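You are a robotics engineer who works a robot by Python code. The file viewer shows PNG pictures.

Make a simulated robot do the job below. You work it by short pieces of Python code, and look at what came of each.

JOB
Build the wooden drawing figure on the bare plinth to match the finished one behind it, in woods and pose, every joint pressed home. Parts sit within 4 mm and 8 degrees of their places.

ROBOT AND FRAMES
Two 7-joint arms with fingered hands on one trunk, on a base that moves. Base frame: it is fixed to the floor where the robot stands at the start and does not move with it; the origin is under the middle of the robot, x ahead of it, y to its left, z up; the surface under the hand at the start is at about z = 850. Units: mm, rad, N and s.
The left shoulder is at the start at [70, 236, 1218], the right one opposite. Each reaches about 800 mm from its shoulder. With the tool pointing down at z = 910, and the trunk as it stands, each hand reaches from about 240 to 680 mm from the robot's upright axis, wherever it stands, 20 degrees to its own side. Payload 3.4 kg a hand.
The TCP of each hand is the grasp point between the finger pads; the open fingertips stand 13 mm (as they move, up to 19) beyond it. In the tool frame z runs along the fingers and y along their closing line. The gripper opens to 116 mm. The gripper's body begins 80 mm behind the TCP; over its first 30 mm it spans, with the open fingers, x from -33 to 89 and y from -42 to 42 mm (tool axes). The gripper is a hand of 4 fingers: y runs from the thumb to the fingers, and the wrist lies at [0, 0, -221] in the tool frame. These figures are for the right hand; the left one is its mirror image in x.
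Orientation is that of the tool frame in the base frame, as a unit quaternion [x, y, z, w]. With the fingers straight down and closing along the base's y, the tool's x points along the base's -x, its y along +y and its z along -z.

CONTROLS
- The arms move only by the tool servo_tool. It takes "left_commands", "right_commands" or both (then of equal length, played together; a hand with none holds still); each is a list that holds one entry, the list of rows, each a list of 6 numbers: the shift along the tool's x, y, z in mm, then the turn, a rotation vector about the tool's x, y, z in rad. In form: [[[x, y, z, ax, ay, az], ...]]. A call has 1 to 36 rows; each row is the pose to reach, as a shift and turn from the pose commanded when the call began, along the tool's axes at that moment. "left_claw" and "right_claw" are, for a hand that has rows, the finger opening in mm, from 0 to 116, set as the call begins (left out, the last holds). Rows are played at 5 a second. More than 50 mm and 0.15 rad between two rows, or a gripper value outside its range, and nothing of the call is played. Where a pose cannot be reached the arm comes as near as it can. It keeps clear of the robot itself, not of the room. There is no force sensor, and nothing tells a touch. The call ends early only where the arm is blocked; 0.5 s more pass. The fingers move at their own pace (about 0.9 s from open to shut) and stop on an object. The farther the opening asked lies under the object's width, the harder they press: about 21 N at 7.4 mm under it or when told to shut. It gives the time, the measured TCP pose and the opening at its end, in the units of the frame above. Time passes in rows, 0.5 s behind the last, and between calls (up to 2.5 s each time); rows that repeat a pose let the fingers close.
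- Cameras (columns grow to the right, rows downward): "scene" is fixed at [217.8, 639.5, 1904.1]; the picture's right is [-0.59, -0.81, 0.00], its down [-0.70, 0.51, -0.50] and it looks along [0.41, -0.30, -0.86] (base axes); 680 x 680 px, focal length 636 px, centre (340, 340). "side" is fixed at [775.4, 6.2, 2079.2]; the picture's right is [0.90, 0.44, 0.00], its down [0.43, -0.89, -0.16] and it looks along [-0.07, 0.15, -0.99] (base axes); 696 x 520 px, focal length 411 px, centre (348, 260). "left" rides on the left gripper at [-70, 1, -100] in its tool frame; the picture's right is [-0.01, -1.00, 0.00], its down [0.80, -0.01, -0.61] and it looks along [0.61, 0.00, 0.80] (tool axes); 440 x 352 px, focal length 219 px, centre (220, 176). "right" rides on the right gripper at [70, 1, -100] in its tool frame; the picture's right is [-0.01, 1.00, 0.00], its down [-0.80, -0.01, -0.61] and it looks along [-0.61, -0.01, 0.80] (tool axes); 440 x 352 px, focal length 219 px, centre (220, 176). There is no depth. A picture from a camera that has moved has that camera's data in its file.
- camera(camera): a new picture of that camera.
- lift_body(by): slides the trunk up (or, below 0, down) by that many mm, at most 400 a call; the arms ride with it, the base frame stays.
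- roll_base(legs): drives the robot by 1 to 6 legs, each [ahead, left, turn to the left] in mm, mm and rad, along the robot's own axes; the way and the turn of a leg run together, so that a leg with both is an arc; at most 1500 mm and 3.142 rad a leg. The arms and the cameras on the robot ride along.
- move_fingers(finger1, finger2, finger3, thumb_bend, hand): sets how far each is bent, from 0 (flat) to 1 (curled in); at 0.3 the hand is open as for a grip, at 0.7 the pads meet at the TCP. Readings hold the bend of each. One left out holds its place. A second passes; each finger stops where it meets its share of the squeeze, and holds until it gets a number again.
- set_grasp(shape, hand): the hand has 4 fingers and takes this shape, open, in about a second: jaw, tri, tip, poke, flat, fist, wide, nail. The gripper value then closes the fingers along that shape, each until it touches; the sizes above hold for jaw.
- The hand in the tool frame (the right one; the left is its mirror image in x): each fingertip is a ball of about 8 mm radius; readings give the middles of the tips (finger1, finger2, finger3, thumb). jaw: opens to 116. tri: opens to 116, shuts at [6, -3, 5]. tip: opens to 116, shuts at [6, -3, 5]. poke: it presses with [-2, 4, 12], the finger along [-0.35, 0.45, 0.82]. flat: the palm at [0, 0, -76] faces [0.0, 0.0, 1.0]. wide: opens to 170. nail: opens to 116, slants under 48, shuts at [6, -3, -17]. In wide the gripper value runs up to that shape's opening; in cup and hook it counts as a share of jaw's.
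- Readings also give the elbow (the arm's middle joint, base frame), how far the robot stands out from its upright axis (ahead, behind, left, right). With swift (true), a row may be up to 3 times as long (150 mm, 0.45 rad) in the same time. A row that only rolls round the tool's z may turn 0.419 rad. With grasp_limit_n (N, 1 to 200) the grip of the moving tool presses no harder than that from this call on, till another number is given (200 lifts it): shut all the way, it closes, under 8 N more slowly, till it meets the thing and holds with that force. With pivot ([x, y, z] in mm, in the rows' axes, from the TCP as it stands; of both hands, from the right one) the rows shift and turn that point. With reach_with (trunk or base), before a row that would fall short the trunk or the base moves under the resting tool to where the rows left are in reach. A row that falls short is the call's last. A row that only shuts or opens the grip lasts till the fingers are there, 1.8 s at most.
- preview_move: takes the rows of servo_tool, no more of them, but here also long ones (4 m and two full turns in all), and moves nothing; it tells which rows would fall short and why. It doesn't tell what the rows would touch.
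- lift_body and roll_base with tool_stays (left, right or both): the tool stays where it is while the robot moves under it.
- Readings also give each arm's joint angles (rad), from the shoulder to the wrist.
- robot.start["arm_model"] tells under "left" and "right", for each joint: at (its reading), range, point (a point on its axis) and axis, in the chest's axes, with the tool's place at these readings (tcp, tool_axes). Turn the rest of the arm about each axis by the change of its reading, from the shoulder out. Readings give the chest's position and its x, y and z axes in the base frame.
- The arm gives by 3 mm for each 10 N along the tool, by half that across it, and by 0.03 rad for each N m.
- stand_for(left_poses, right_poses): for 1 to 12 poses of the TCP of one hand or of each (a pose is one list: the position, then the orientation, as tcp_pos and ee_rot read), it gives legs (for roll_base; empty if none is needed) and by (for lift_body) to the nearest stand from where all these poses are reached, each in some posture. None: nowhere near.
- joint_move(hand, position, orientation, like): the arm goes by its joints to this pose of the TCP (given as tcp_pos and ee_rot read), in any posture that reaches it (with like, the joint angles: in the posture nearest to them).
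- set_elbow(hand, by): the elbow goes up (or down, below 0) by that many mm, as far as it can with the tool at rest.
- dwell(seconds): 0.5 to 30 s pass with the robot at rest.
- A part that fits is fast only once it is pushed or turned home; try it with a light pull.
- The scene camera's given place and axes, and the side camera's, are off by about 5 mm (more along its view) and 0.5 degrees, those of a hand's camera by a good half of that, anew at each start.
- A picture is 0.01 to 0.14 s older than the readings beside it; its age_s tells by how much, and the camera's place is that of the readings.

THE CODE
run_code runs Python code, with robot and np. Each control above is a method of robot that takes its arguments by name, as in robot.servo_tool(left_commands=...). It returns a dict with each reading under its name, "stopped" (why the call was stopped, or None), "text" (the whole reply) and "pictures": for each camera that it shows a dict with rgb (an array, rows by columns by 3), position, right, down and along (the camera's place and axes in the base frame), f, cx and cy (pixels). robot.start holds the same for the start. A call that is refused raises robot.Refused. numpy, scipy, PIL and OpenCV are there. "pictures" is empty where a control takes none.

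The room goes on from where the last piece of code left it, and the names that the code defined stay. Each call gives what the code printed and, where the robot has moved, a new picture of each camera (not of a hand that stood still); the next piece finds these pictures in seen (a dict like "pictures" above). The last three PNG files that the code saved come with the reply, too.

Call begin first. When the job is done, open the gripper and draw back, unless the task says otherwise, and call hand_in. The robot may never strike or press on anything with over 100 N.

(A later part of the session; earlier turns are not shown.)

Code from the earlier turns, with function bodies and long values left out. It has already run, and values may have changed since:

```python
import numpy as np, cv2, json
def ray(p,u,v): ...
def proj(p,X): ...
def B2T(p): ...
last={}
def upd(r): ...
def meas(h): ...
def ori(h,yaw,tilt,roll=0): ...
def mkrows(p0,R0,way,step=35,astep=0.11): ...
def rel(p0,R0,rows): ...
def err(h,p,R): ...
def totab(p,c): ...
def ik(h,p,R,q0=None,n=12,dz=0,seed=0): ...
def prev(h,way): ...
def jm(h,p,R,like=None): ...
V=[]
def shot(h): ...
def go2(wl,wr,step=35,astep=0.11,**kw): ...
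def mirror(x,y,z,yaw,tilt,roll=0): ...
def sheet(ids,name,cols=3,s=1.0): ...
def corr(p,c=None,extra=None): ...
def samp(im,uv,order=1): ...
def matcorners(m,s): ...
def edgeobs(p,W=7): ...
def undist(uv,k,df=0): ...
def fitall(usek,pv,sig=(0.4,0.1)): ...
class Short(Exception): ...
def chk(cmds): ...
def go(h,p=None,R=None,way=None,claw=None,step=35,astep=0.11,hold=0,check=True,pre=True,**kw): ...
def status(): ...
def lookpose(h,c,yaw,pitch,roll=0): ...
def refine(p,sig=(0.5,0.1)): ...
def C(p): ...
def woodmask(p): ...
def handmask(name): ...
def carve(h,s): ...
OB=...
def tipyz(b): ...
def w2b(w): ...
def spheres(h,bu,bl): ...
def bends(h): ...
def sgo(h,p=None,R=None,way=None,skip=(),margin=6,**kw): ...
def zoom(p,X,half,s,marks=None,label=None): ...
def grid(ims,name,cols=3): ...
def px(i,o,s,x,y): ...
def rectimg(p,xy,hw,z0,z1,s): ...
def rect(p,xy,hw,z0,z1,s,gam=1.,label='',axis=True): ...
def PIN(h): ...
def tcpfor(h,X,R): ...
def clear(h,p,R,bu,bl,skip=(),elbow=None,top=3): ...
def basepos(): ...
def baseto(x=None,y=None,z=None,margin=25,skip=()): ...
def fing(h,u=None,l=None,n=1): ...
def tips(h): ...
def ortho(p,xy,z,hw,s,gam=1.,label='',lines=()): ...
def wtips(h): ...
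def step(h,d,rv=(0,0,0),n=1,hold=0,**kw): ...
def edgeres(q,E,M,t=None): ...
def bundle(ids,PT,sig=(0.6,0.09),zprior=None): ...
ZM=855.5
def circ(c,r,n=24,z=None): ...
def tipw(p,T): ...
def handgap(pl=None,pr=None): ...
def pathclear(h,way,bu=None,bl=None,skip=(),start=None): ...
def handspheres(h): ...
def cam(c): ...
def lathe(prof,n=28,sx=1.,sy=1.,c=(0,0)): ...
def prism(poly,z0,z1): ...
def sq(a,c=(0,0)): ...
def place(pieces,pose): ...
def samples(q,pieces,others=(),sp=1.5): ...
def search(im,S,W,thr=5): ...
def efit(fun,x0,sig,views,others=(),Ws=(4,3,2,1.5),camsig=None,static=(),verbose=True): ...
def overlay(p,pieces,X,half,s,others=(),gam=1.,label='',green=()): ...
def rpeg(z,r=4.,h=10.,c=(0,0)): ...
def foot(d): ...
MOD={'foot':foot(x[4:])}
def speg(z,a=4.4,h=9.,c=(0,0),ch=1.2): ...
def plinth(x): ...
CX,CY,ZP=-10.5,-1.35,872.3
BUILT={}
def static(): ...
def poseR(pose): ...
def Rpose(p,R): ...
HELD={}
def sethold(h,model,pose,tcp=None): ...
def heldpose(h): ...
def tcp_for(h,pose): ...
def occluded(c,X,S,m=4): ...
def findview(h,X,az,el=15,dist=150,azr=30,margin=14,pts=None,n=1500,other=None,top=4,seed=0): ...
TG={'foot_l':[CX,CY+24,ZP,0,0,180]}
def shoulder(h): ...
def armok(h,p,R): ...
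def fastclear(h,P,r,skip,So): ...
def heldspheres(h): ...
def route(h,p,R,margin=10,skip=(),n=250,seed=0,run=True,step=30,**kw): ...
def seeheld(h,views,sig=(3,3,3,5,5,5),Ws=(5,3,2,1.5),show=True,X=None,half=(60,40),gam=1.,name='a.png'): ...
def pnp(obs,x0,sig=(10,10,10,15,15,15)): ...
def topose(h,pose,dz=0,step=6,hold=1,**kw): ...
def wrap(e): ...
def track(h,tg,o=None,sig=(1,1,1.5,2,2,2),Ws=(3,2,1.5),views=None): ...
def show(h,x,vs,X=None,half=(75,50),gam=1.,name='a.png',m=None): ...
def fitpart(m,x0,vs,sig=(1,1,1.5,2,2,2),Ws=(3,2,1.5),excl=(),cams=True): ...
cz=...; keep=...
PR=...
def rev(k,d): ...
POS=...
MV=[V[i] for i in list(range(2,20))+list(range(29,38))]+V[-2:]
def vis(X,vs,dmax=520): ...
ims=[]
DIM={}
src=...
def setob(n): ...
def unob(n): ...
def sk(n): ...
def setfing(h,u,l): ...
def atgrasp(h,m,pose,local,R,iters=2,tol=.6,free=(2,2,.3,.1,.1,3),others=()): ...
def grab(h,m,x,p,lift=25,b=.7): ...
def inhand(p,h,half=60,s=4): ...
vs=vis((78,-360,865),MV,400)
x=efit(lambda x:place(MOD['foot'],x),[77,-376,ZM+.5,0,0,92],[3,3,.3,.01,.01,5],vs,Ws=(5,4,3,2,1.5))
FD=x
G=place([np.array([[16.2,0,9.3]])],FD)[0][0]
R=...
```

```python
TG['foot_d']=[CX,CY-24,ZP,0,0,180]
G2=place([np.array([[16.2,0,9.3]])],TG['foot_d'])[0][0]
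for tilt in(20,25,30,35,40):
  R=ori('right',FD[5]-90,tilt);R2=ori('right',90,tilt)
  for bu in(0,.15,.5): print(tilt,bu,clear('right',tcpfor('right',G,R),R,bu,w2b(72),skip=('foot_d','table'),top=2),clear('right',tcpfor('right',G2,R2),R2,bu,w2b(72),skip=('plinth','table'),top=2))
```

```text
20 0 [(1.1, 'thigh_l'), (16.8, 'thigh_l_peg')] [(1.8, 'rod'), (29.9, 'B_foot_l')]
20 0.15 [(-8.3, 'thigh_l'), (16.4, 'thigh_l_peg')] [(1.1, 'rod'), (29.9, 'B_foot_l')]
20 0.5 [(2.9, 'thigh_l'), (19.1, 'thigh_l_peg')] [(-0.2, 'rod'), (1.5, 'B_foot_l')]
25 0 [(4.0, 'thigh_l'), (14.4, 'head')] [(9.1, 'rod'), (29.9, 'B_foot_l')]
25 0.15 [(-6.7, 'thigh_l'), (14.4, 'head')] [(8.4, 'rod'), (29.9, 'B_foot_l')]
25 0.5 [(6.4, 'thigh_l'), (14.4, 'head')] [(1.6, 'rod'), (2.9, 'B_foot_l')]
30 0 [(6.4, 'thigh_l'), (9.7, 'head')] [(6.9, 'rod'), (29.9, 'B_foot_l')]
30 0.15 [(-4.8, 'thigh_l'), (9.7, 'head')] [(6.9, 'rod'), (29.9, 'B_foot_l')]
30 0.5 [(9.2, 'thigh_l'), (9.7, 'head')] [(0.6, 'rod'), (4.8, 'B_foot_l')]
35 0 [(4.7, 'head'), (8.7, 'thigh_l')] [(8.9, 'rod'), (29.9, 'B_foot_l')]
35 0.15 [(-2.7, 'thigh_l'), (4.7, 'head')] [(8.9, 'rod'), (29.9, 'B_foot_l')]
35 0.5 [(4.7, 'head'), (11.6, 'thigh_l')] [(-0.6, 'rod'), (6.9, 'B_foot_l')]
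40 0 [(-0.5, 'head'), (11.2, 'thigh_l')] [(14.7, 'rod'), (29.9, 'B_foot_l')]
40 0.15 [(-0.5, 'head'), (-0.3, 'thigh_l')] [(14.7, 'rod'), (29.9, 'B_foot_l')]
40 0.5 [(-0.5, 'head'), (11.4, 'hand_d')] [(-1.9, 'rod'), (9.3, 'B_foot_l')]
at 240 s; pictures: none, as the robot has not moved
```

```python
R=ori('right',FD[5]-90,30)
setfing('right',.5,w2b(74))
route('right',tcpfor('right',G+[0,0,90],R),R)
route('right',tcpfor('right',G+[0,0,14],R),R,skip=('foot_d',),step=12)
x,p=atgrasp('right','foot',FD,(16.2,0,9.3+12),R,iters=1)
step('right',(0,0,-12),n=3,hold=1)
x,p=atgrasp('right','foot',x,(16.2,0,9.3),R,iters=1)
t=tipw(p,tips('right'))[1:3];print(t)
grid([ortho(p,G,866,55,5,.8,lines=[t,circ(t[0],8),circ(t[1],8)])],'a.png');status()
```

```text
n 13 extra [-0.7 -0.8 -0.1  0.1 -0.1 -0.1] part [  75.62 -376.1   856.74   -0.06   -0.06   82.  ] to go [-2.26  0.76 -1.27]
n 13 extra [ 0.2 -0.3 -0.5  0.1  0.   0. ] part [  76.22 -376.58  856.47   -0.02   -0.02   82.1 ] to go [ 0.8   0.42 -0.51]
n 9 extra [-1.3 -0.3  0.2  0.  -0.1 -0.1] part [  76.15 -376.13  857.13   -0.03   -0.01   82.52] to go [ 0.75 -0.15  1.61]
n 8 extra [ 0.  -1.  -0.8  0.1 -0.   0. ] part [  76.43 -376.9   856.74   -0.06    0.     82.18] to go [-0.74 -0.85 -2.36]
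[[  73.95 -404.26  867.8 ]
 [  85.56 -316.73  869.01]]
base [-523.1     3.95] -0.2 chest z 1258.7
left [ -59.28  188.86 1090.1 ] q [0.276, 1.286, -0.257, 2.178, -1.424, 0.944, -2.039] elbow [-402.  499. 1185.] w 126.8
right [  92.01 -361.79  881.3 ] q [0.459, 0.592, -0.33, 1.381, -2.627, 1.176, -1.253] elbow [-324. -377. 1063.] w 59.7
at 249 s; pictures: scene, right, side, a.png
```

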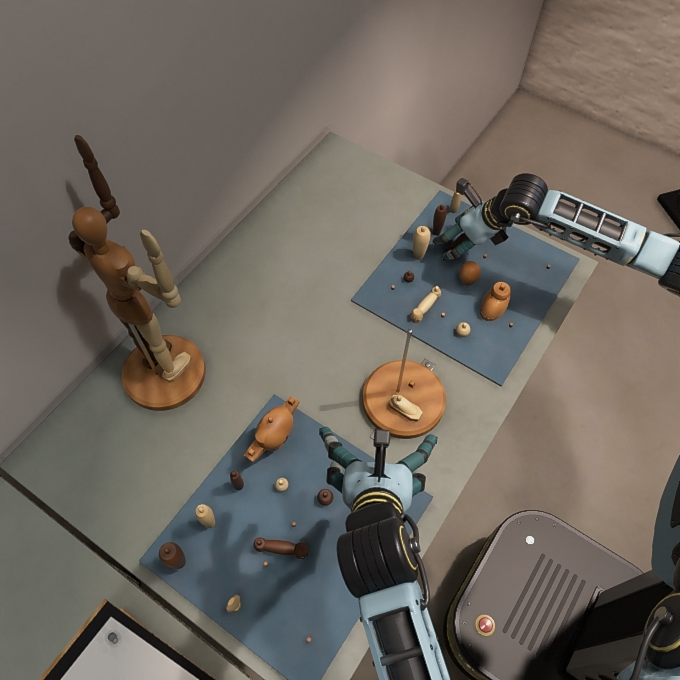

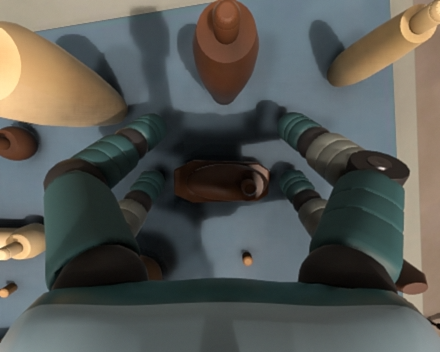

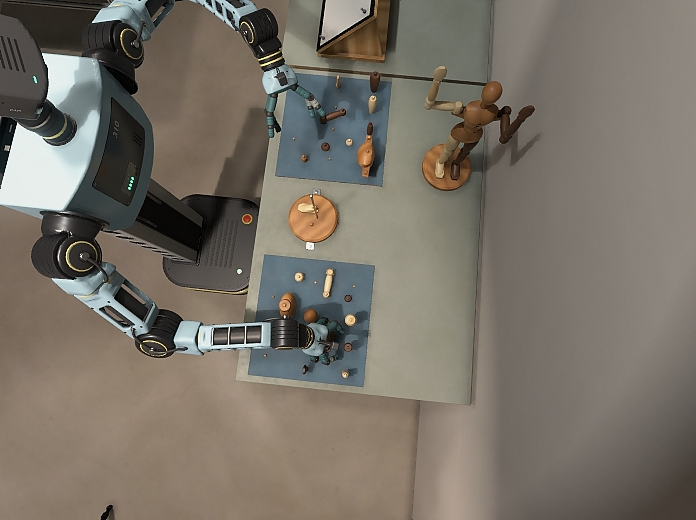

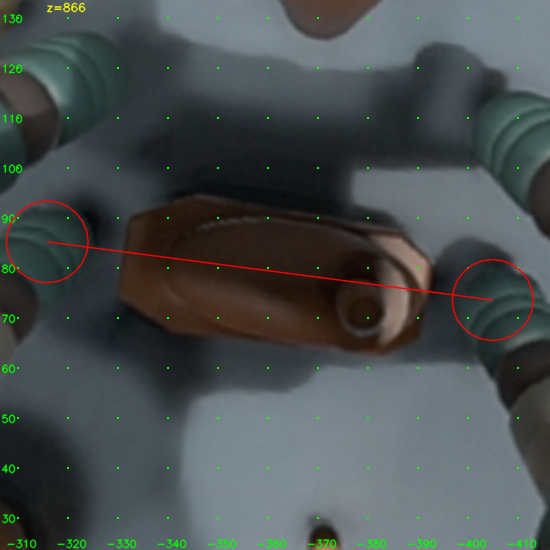

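```python
step('right',(-1.3,-.3,-2),hold=1); print(wtips('right')[1:3].ravel())
p=cam('right');refine(p)
a,b=grab('right','foot',FD,p,lift=30)
unob('foot_d')
grid([inhand(q,'right') for q in(a,b)],'a.png')
```

```text
[  72.74 -404.78  866.63   84.32 -317.25  867.82]
closed [-18.8  36.9   8.6 -18.9 -37.2   7.8] [0.5, 0.5, 0.5, 0.5]
lifted [-18.8  36.9   8.6 -18.9 -37.2   7.8]
at 252 s; pictures: scene, right, side, a.png
```

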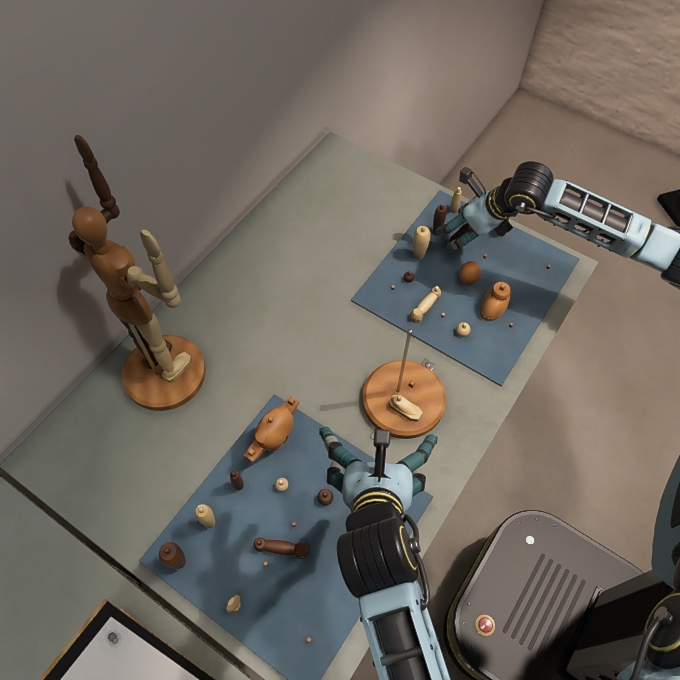

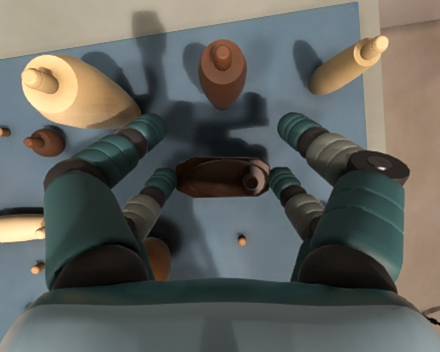

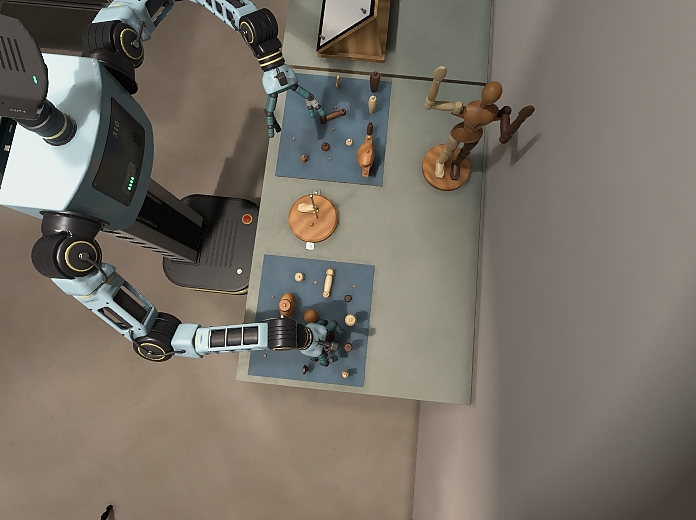

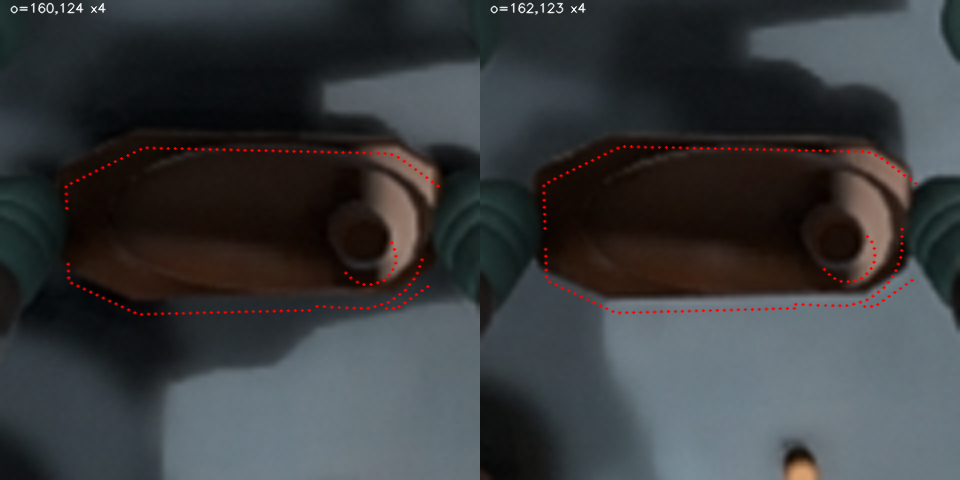

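```python
def fitinhand(h,p=None,sig=(1.5,1.5,1.5,2,2,2),Ws=(7,5,3,2,1.5)):
    p=cam(h) if p is None else p; p['extra']=np.zeros(6); m,t,Q=HELD[h]; P,R=p['tcp']; x0=Rpose(P+R@t,R@Q)
    x=efit(lambda x:place(MOD[m],x),x0,sig,[p],Ws=Ws); print('in-hand change',wrap(x-x0)); sethold(h,m,x,p['tcp']); return p
def observe(h,X,az,k=8,**kw):
    for c in findview(h,X,az,top=k,**kw):
        try:
            route(h,c[1],c[2],margin=13,n=120); print('view',c[3]); return c
        except Short as e: print('  skip',c[3],str(e)[:110])
    raise Short('no view')
step('right',(0,0,70),n=4)
b=fitinhand('right'); im1=inhand(b,'right')
setfing('right',0,.5) if False else fing('right',0,None,2)
p,R=tcp_for('right',np.add(TG['foot_d'],[0,0,22,0,0,0]))
route('right',p+[0,-50,60],R,margin=20)
route('right',p,R,margin=8,step=15)
upd(robot.set_grasp(shape='jaw',hand='left'))
observe('left',(CX,CY-24,ZP+14),-30,dist=170,azr=25,pts=[(CX,CY-24,ZP+z) for z in(5,20,45)])
x,e,vs=track('right',TG['foot_d'],sig=(2,2,2,2,2,2),Ws=(5,3,2,1.5));print(e)
show('right',x,vs,(-25,-25,895),gam=.7);status()
```

```text
fit [  76.49 -378.13  953.06   -0.05    1.27   82.09] sd [0.08 0.13 0.36 0.48 0.28 0.16] n/med [(180, 0.2)]
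in-hand change [ 1.9   0.38 -1.01  0.16  1.21  0.02]
view [-25.  27. 217.   0.  17.]
[-0.65 -2.62 23.06  1.08 -0.35 -1.54]
base [-523.1     3.95] -0.2 chest z 1259.0
left [-104.02   15.94  903.6 ] q [-0.534, 0.063, -0.456, 1.915, -2.721, -0.051, -2.169] elbow [-568.  244. 1007.] w 115.7
right [-28.39 -16.59 920.7 ] q [0.66, 0.34, -0.74, 1.517, -2.046, 1.454, -2.428] elbow [-273. -307. 1062.] w 163.7
at 267 s; pictures: scene, right, left, side, a.png
```

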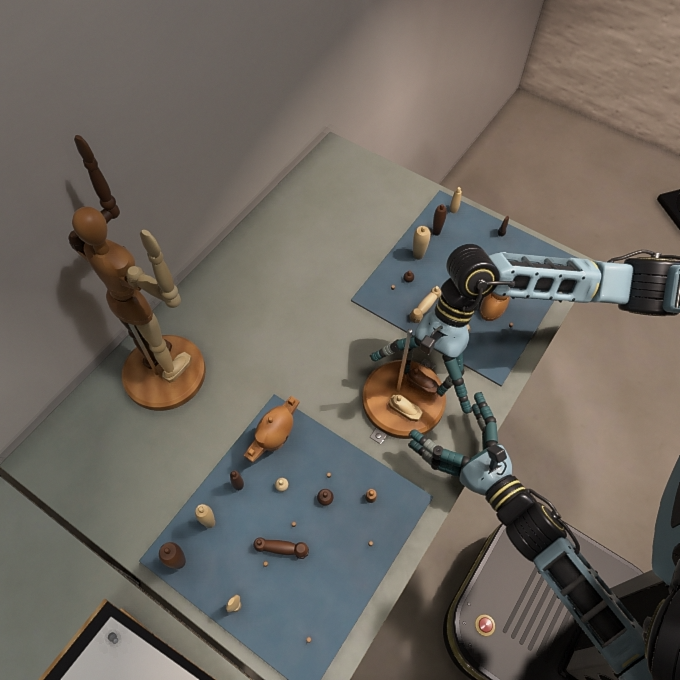

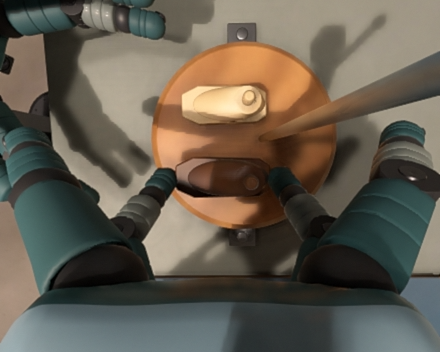

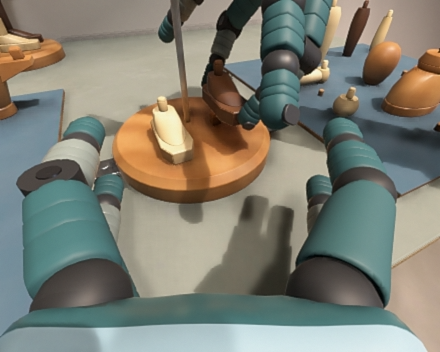

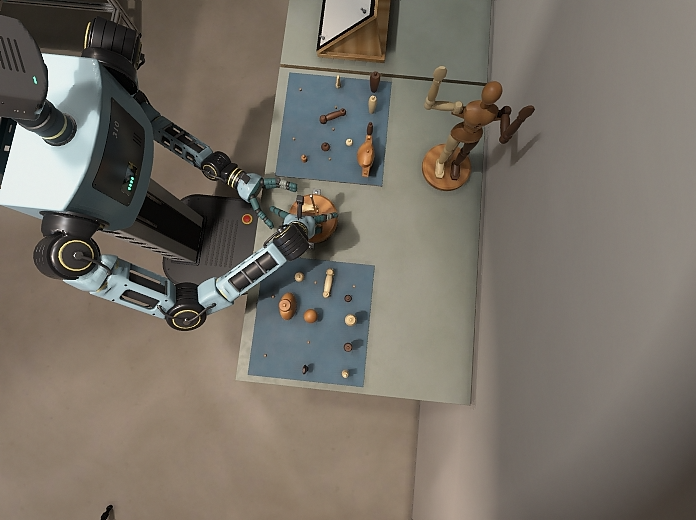

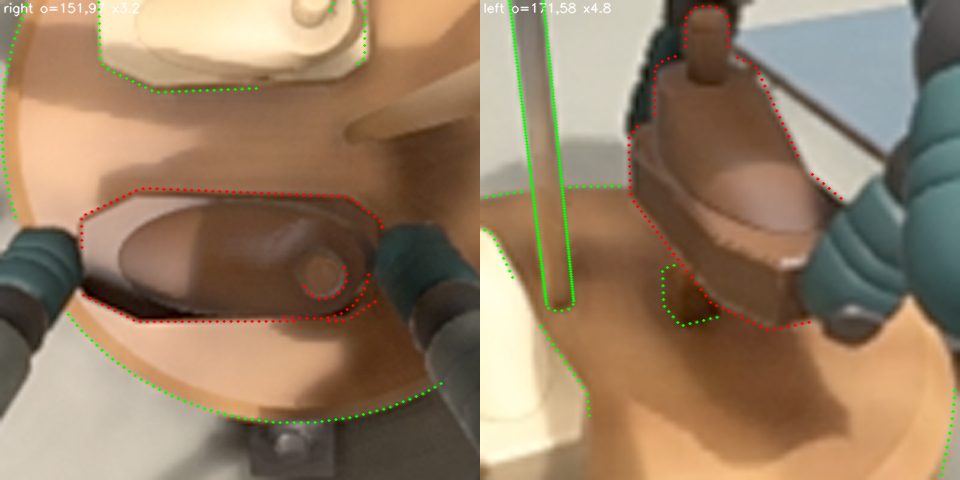

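```python
src=r'''
def align(h,tg,dz=13.5,n=4,tol=.55,atol=1.2,yaw=True,**kw):
    for i in range(n):
        cur=heldpose(h); t=np.array(tg,float)
        if not yaw: t[5]=cur[5]
        if i>0:
            e=wrap(cur-t); t[:2]+=e[:2]*.25; t[3:]+=e[3:]*.25*(np.abs(e[3:])<1.5)
        topose(h,t,dz)
        x,e,vs=track(h,tg,**kw); print('align',e)
        if np.abs(e[:2]).max()<tol and np.abs(e[3:5+yaw]).max()<atol: break
    return x,e,vs
def lower(h,tg,e,to=-1,lag=2.8,dz=2.,**kw):
    cz=e[2]; x=heldpose(h); vs=None
    while cz>to+.1:
        d=min(dz,cz-to); lat=-.5*e[:2]*(np.abs(e[:2])>.3)*(e[2]>9)
        step(h,(lat[0],lat[1],-d),hold=1); cz-=d
        x,e,vs=track(h,tg,**kw); print('cmd %.1f'%cz,'err',e)
        if e[2]-cz>lag: print('LAG'); break
    return x,e,vs,cz
'''
open('lib5.py','w').write(src);exec(src)
x,e,vs=align('right',TG['foot_d'])
if np.abs(e[:2]).max()<.8: x,e,vs,cz=lower('right',TG['foot_d'],e)
show('right',x,vs,(-25,-25,885),gam=.7)
```

```text
align [ 0.49  0.52 13.31  0.12 -0.57  0.82]
cmd 11.3 err [-0.57  0.86 12.1  -0.29 -0.15  0.27]
cmd 9.3 err [-0.43  0.22 10.02 -0.39  0.15  0.35]
cmd 7.3 err [ 0.5   0.15  7.8   1.34 -1.29  0.6 ]
cmd 5.3 err [ 0.08  0.31  5.93  0.94 -1.21  0.96]
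cmd 3.3 err [ 0.27  0.44  4.7   1.47 -0.84  1.08]
cmd 1.3 err [ 0.04  0.53  1.58  1.73 -0.1   2.77]
cmd -0.7 err [ 1.31  0.33 -0.68  2.96  2.32  0.75]
cmd -1.0 err [ 1.16  0.34 -0.97  1.82  3.09  0.61]
at 273 s; pictures: scene, right, side, a.png
```

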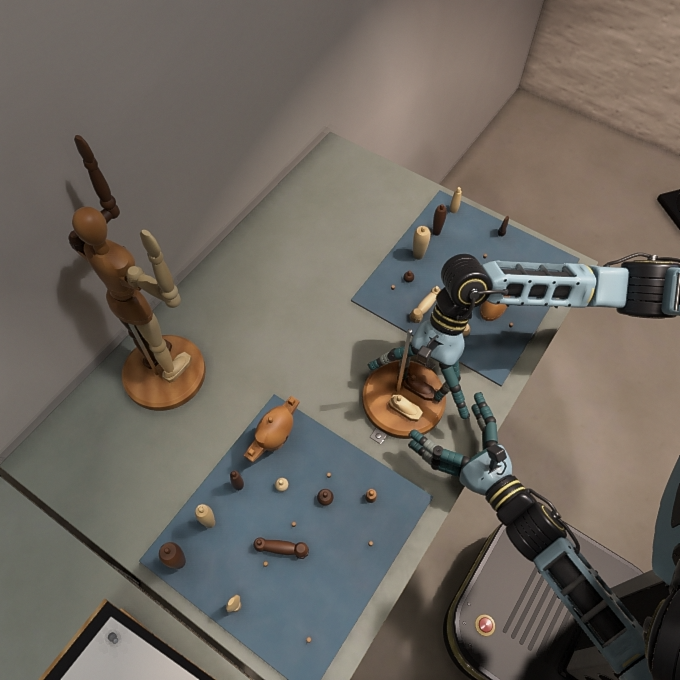

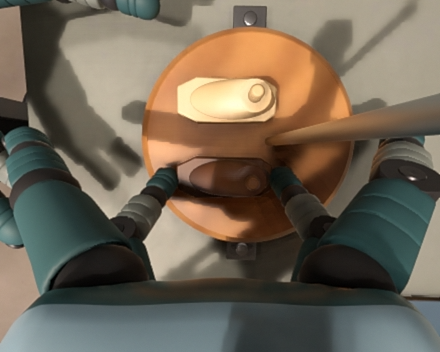

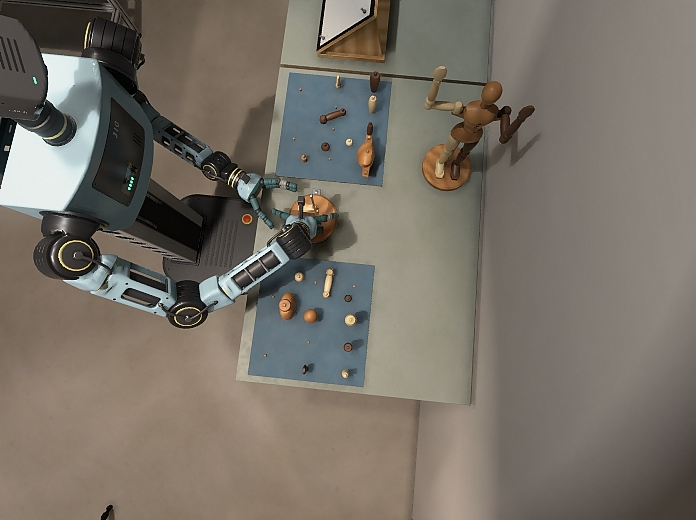

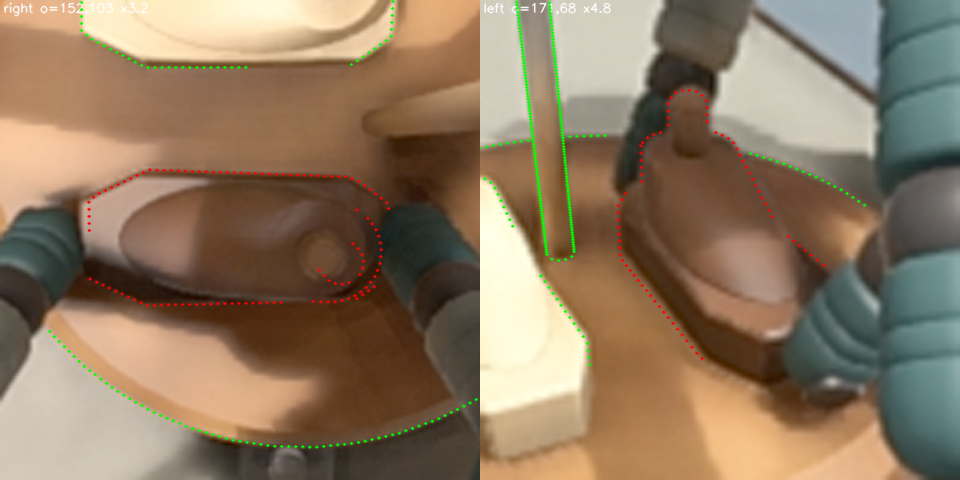

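```python
src=r'''
def release(h,name,w,up=0):
    m=HELD[h][0]; fing(h,None,w2b(w)); BUILT[name]=(m,np.array(TG[name],float)); del HELD[h]
def press(h,xy,zs,R,give=8,skip=(),off=7.2,w=8.5,pull=False,watch=None):
    "two fingertips beside the peg press on the shoulder at height zs"
    X=np.r_[xy,zs+off]
    fing(h,None,w2b(20))
    route(h,tcpfor(h,X+[0,0,14],R),R,skip=skip,margin=7,step=20,hold=1)
    for i in range(3):
        p=cam(h); p['extra']=np.zeros(6); efit(lambda x:[],[0],[1],[p],static=static(),camsig=(.8,.12),Ws=(4,2.5,1.5),verbose=False)
        e=X+[0,0,14 if i==0 else 2.5]-tipw(p,[PIN(h)+[0,0,1]])[0]
        if i==0: step(h,e+[0,0,-11.5],n=2,hold=1)
        elif np.abs(e[:2]).max()>.8 and i==1: step(h,e,hold=1)
        else: break
    fing(h,None,w2b(w)); z0=meas(h)[0][2]; cz=2.5-e[2]; log=[]
    while cz>-give+.1:
        d=min(2.5,cz+give); step(h,(0,0,-d),hold=0); cz-=d; log.append((round(cz,1),round(meas(h)[0][2]-z0+2.5-e[2],1)))
    upd(robot.dwell(seconds=.5)); vs=[cam('left'),cam('right')]
    print('press (cmd,meas)',log,'tips',tips(h)[1:3].ravel())
    step(h,(0,0,give+2),n=2); fing(h,None,w2b(20)); step(h,(0,0,12),n=2)
    return vs
'''
open('lib6.py','w').write(src);exec(src)
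release('right','foot_d',78)
step('right',(0,-5,40),n=4)
OB['B_foot_d']=((CX-36,CY-24,876),(CX,CY-24,889),16)
R=ori('right',90,50)
vs=press('right',(CX,CY-24),ZP+25,R,skip=('B_foot_d',))
grid([zoom(p,(CX,CY-24,895),50,4) for p in vs],'a.png')
```

```text
press (cmd,meas) [(np.float64(-0.8), np.float64(-0.9)), (np.float64(-3.3), np.float64(-3.0)), (np.float64(-5.8), np.float64(-2.2)), (np.float64(-8.0), np.float64(-3.5))] tips [-19.5  10.8   3.4 -18.9 -11.6   5.5]
at 287 s; pictures: scene, right, side, a.png
```

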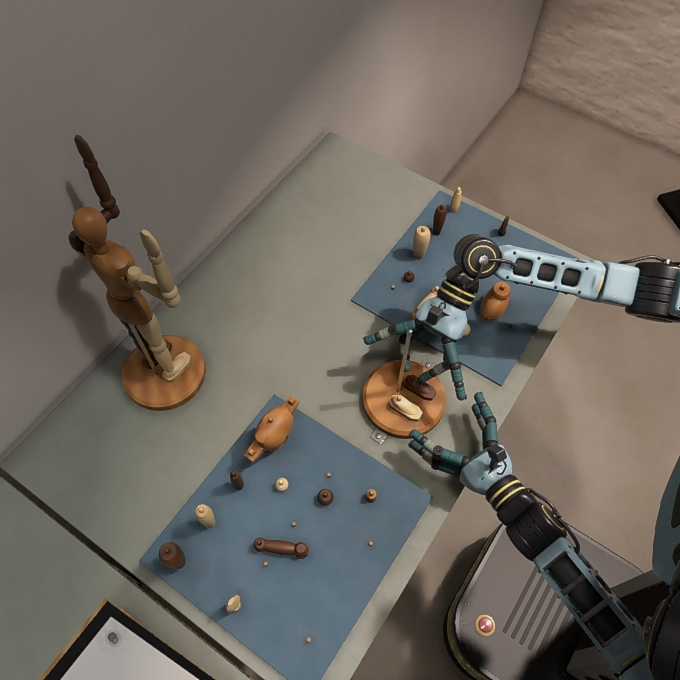

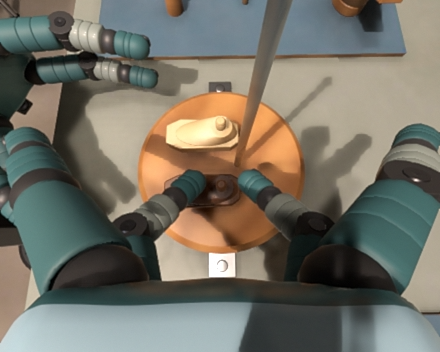

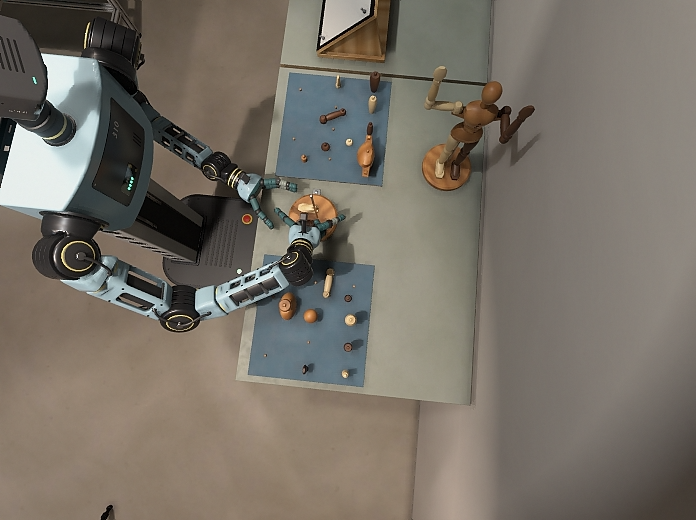

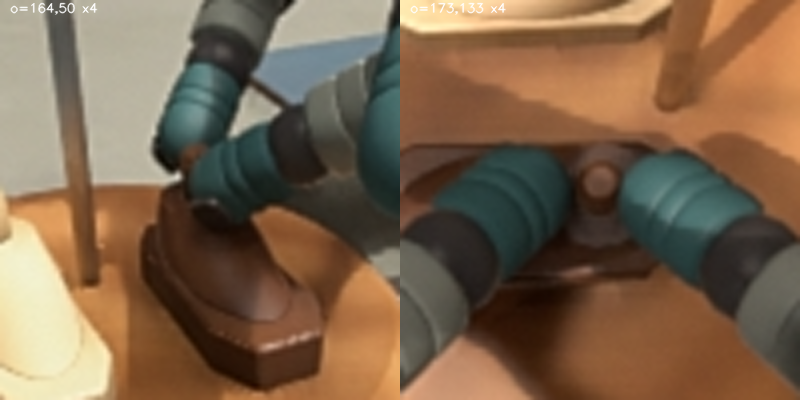

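```python
def selfpos(h):
    p=cam(h); p['extra']=np.zeros(6); efit(lambda x:[],[0],[1],[p],static=static(),camsig=(.8,.12),Ws=(4,2.5,1.5),verbose=False)
    return tipw(p,[PIN(h)])[0]
def imshift(a,b,X,half=14):
    "shift in px of the patch round X between two pictures of a resting camera"
    u,v=np.round(proj(C(a),X)).astype(int); g=lambda p:cv2.cvtColor(p['rgb'],cv2.COLOR_RGB2GRAY).astype(np.float32)
    A=g(a)[max(v-half,0):v+half,u-half:u+half]; m=12; y0=max(v-half-m,0); B=g(b)[y0:v+half+m,u-half-m:u+half+m]
    r=cv2.matchTemplate(cv2.resize(B,None,fx=4,fy=4,interpolation=cv2.INTER_CUBIC),cv2.resize(A,None,fx=4,fy=4,interpolation=cv2.INTER_CUBIC),cv2.TM_CCOEFF_NORMED)
    _,mx,_,loc=cv2.minMaxLoc(r); return loc[0]/4-m,loc[1]/4-(max(v-half,0)-y0),round(mx,2)
fing('right',None,w2b(78))
Xg=np.array([CX-16.2,CY-25.5,ZP+9.6])
sgo('right',tcpfor('right',Xg+[0,0,35],R),R,skip=('B_foot_d',),pre=False,step=10)
sgo('right',tcpfor('right',Xg+[0,0,6],R),R,skip=('B_foot_d','plinth'),pre=False,step=8,hold=1)
step('right',Xg-selfpos('right'),n=2,hold=1); print(selfpos('right'))
fing('right',None,.7); a=cam('left'); z0=meas('right')[0][2]; ims=[zoom(a,(CX,CY-24,890),35,5)]
for dz in(2.5,2.5):
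    step('right',(0,0,dz),hold=1); b=cam('left'); print(meas('right')[0][2]-z0,imshift(a,b,(CX,CY-24,ZP+30),9))
ims.append(zoom(b,(CX,CY-24,890),35,5)); step('right',(0,0,-5),n=2,hold=1); grid(ims,'a.png')
```

```text
[-27.03 -25.04 881.65]
2.0 (0.0, np.float64(-0.25), 0.99)
4.199999999999932 (-1.5, np.float64(-2.25), 0.81)
at 295 s; pictures: scene, right, side, a.png
```

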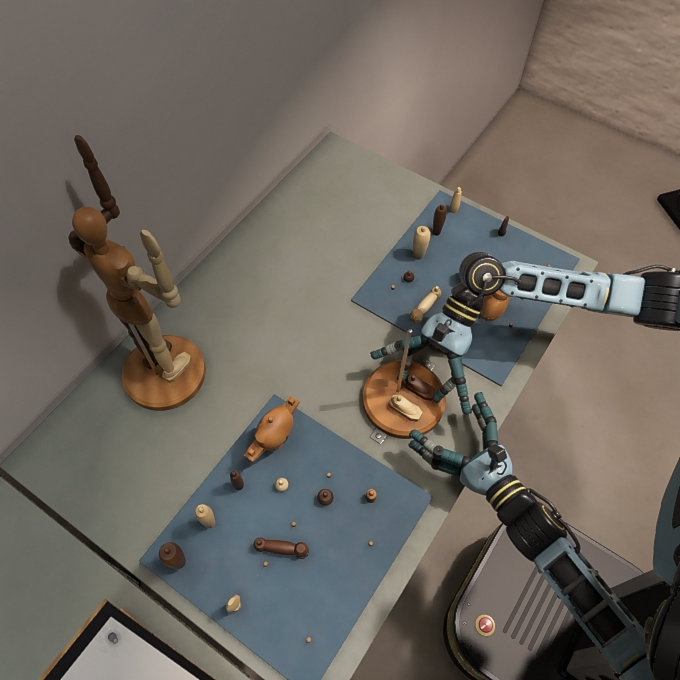

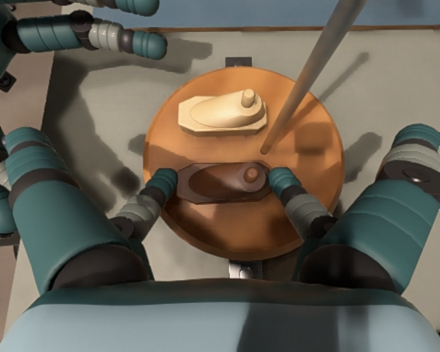

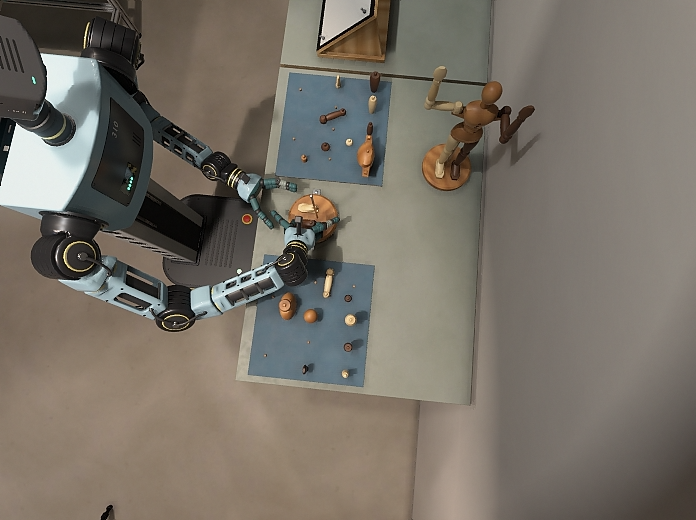

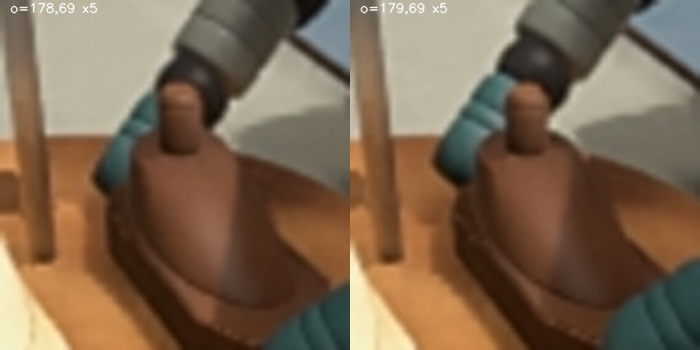

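```python
fing('right',None,w2b(80)); step('right',(0,-5,45),n=4)
route('right',(-50,-200,1080),ori('right',45,60))
route('left',(-40,260,1060),ori('left',-10,62))
Zs={'shin':ZP+25.1};Zs['knee']=Zs['shin']+75.6;Zs['thigh']=Zs['knee']+20.4;Zs['pelvis']=Zs['thigh']+81.5
for k in('shin','knee','thigh'):
    TG[k+'_l']=[CX,CY+24,Zs[k],0,0,0];TG[k+'_d']=[CX,CY-24,Zs[k],0,0,0]
def scan(h,n,hz,w,yaws,tilts,bu=.25,top=6):
    X=np.r_[POS[n],ZM+hz];o=[]
    for y in yaws:
        for t in tilts:
            R=ori(h,y,t);p=tcpfor(h,X,R); c=clear(h,p,R,bu,w2b(w),skip=sk(n),top=1)[0]
            o.append((c[0],y,t,c[1],armok(h,p,R)))
    o.sort(reverse=True)
    for k in o[:top]: print(k)
scan('left','shin_l',48,42,range(-45,31,15),(55,60,65,70));print()
scan('right','shin_d',48,42,range(-30,46,15),(55,60,65,70))
print(Zs);status()
```

```text
Traceback (most recent call last):
  File "code56", line 4, in <module>
    route('left',(-40,260,1060),ori('left',-10,62))
    ~~~~~^^^^^^^^^^^^^^^^^^^^^^^^^^^^^^^^^^^^^^^^^^
Short: no clear route
at 299 s; pictures: scene, right, side
```

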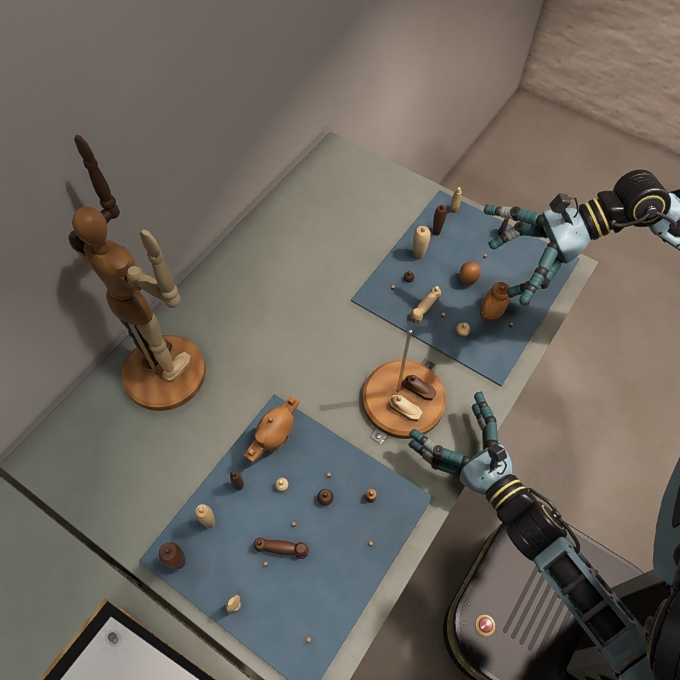

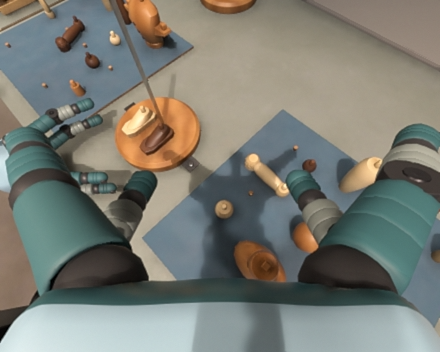

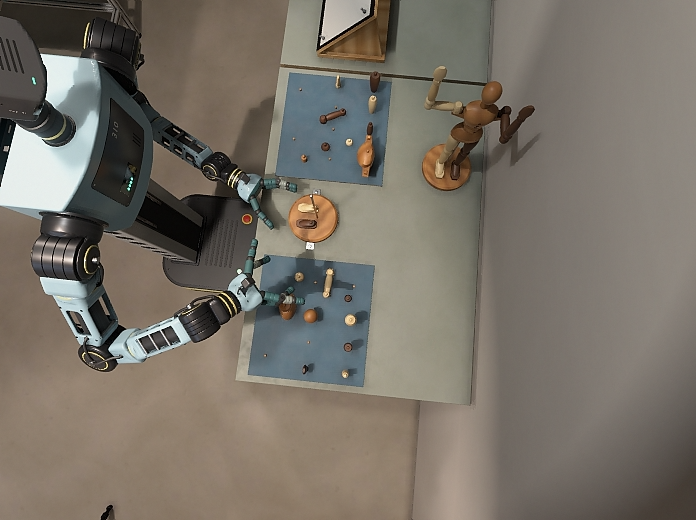

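```python
baseto(-558,0,margin=10)
route('left',(20,300,1040),ori('left',-10,62))
Zs={'shin':ZP+25.1};Zs['knee']=Zs['shin']+75.6;Zs['thigh']=Zs['knee']+20.4;Zs['pelvis']=Zs['thigh']+81.5
for k in('shin','knee','thigh'):
    TG[k+'_l']=[CX,CY+24,Zs[k],0,0,0];TG[k+'_d']=[CX,CY-24,Zs[k],0,0,0]
def scan(h,n,hz,w,yaws,tilts,bu=.25,top=6):
    X=np.r_[POS[n],ZM+hz];o=[]
    for y in yaws:
        for t in tilts:
            R=ori(h,y,t);p=tcpfor(h,X,R); c=clear(h,p,R,bu,w2b(w),skip=sk(n),top=1)[0]
            o.append((c[0],y,t,c[1],bool(armok(h,p,R))))
    o.sort(reverse=True)
    for k in o[:top]: print(k)
scan('left','shin_l',48,42,range(-45,31,15),(55,60,65,70));print()
scan('right','shin_d',48,42,range(-30,46,15),(55,60,65,70))
print(Zs);status()
```

```text
(-2.9, -15, 60, 'thigh_d', True)
(-3.0, -15, 65, 'thigh_d_peg', True)
(-3.8, 30, 60, 'fore_d_peg', True)
(-4.3, 30, 65, 'fore_d_peg', True)
(-4.3, 30, 55, 'thigh_d', True)
(-4.3, -15, 55, 'thigh_d', True)

(1.0, 45, 55, 'fore_l_peg', False)
(-2.9, -15, 60, 'thigh_l', True)
(-3.0, -15, 65, 'thigh_l_peg', True)
(-3.1, 45, 60, 'fore_l_peg', False)
(-3.6, 30, 60, 'fore_l_peg', True)
(-4.3, 30, 65, 'fore_l_peg', True)
{'shin': 897.4, 'knee': 973.0, 'thigh': 993.4, 'pelvis': 1074.9}
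base [-554.14    1.41] 0.1 chest z 1256.9
left [  18.25  299.84 1040.6 ] q [0.108, 0.075, 0.293, 2.073, -2.669, 1.189, -1.955] elbow [-430.  266.  988.] w 115.7
right [ -85.96 -204.   1079.3 ] q [-0.129, 0.744, 0.194, 2.295, -1.864, 1.091, -1.95] elbow [-483. -426. 1059.] w 168.6
at 304 s; pictures: scene, right, left, side
```

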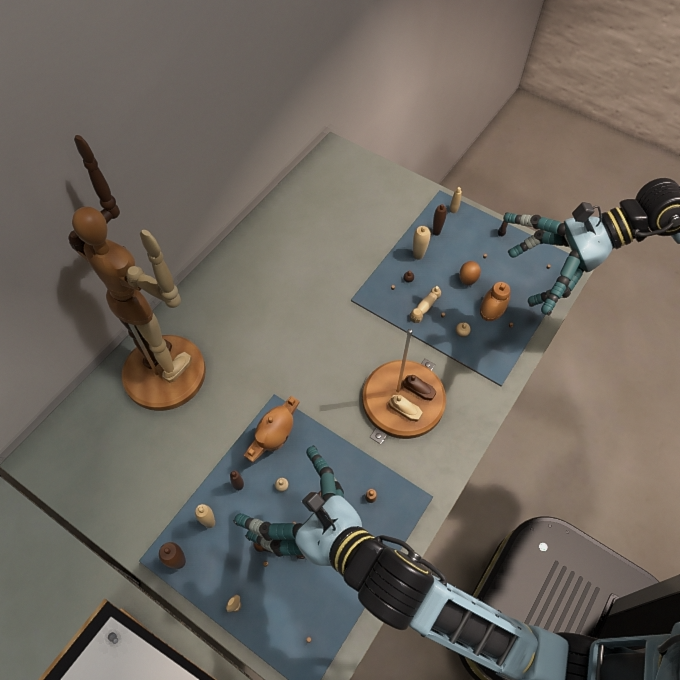

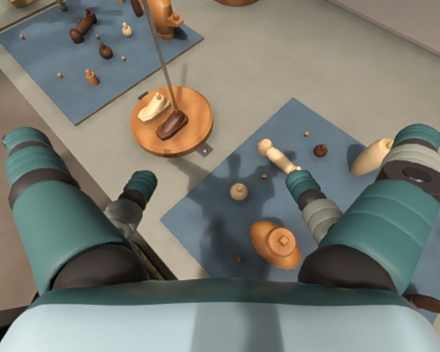

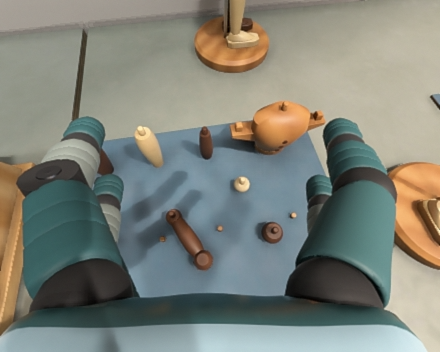

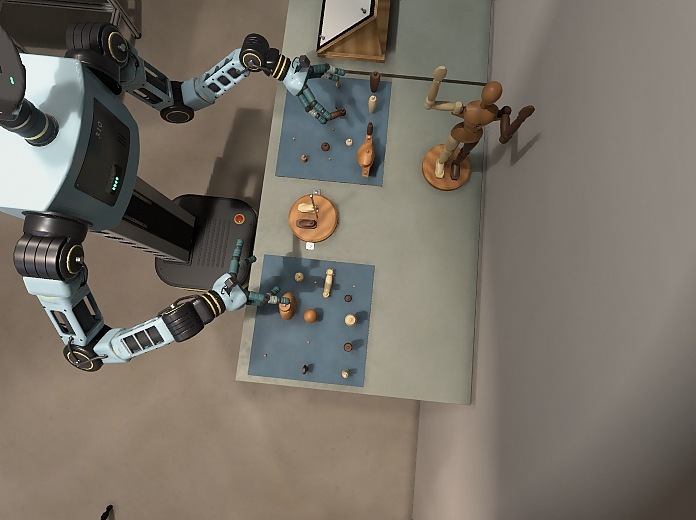

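```python
upd(robot.set_elbow(hand='left',by=130))
scan('left','shin_l',48,42,range(-45,31,15),(55,60,65,70),bu=.54,top=4);print()
scan('right','shin_d',48,42,range(-30,46,15),(55,60,65,70),bu=.54,top=4)
def armclear(h): return clear(h,*meas(h),*bends(h),elbow=B2T(last[h+'_elbow']))
def reach(h,n,hz,R,w,bu=.54,pre=(35,25),pose=None,local=None,m=None,iters=2):
    m=m or n.split('_')[0]; pose=np.array([*POS[n],ZM+.3,0,0,0]) if pose is None else pose; local=(0,0,hz) if local is None else local
    X=place([np.array([local],float)],pose)[0][0]; setfing(h,bu,w2b(w))
    hd=R[:,2].copy();hd[2]=0;hd/=max(np.linalg.norm(hd),1e-6)
    route(h,tcpfor(h,X-hd*pre[0]+[0,0,pre[1]],R),R,margin=12)
    route(h,tcpfor(h,X,R),R,skip=sk(n),step=10,hold=1,margin=6)
    x,p=atgrasp(h,m,pose,local,R,iters=iters,free=(1,1,.3,.1,.1,1),tol=.8)
    print(armclear(h)); t=tipw(p,tips(h))[1:3]
    grid([overlay(p,place(MOD[m],x),X,80,3,green=[circ(c,.8,6) + [0,0,0] for c in t][:0]),zoom(p,X,80,3,marks=[t[0],t[1]])],'a.png')
    return x,p
R=ori('left',-15,65)
x,p=reach('left','shin_l',48,R,42);status()
```

```text
(10.9, 0, 70, 'thigh_d', True)
(10.3, 0, 65, 'thigh_d', True)
(9.9, 0, 60, 'thigh_d', True)
(9.7, 0, 55, 'thigh_d', True)

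(11.0, 0, 70, 'thigh_l', True)
(10.4, 0, 65, 'thigh_l', True)
(10.0, 0, 60, 'thigh_l', True)
(9.8, 0, 55, 'thigh_l', True)
Traceback (most recent call last):
  File "code58", line 17, in <module>
    x,p=reach('left','shin_l',48,R,42);status()
        ~~~~~^^^^^^^^^^^^^^^^^^^^^^^^^
  File "code58", line 11, in reach
    route(h,tcpfor(h,X,R),R,skip=sk(n),step=10,hold=1,margin=6)
    ~~~~~^^^^^^^^^^^^^^^^^^^^^^^^^^^^^^^^^^^^^^^^^^^^^^^^^^^^^^
Short: goal clearance -1.8 [(-1.8, 'thigh_d'), (5.8, 'thigh_d_peg'), (18.8, 'hand_l')]
at 310 s; pictures: scene, left, side
```

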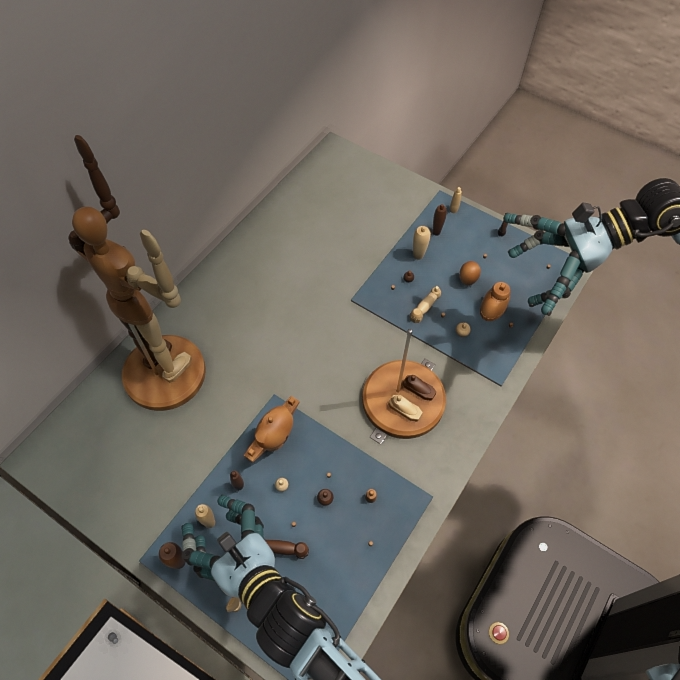

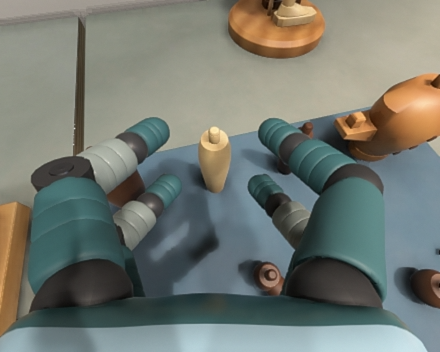

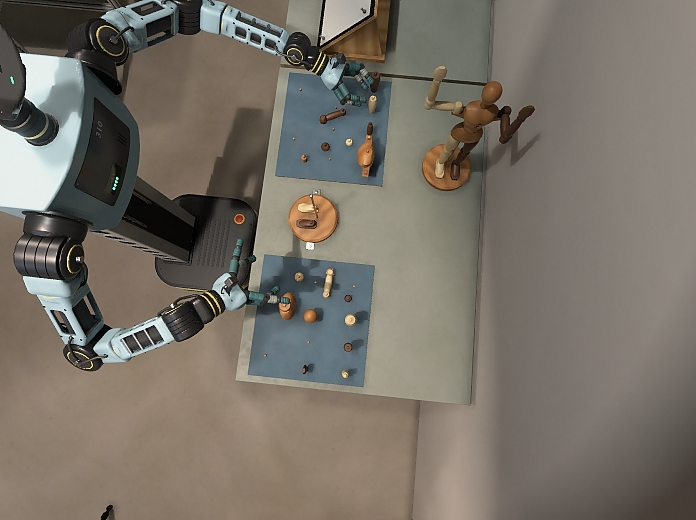

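```python
R=ori('left',0,66)
x,p=reach('left','shin_l',48,R,42);status()
```

```text
n 12 extra [ 0.  -0.5 -0.   0.1 -0.   0. ] part [132.38 369.51 856.93  -0.04   0.05  -0.65] to go [-4.05  0.22 -0.02]
n 12 extra [ 0.  -1.2 -0.1  0.1  0.  -0.1] part [132.01 368.71 857.12   0.     0.09  -0.38] to go [-0.83 -0.51 -0.44]
n 12 extra [ 0.  -0.8 -0.1  0.1  0.  -0.1] part [132.17 369.19 857.1   -0.02   0.1   -0.6 ] to go [ 1.   -0.6   0.06]
[(8.8, 'shin_l'), (11.8, 'thigh_d'), (16.7, 'thigh_d_peg')]
base [-554.14    1.41] 0.1 chest z 1258.7
left [133.76 369.85 923.8 ] q [0.398, 0.621, -0.374, 1.264, -2.735, 0.36, -1.251] elbow [-372.  382. 1055.] w 47.4
right [ -84.84 -203.56 1078.9 ] q [-0.129, 0.744, 0.194, 2.295, -1.864, 1.091, -1.948] elbow [-483. -426. 1059.] w 168.6
at 314 s; pictures: scene, left, side, a.png
```

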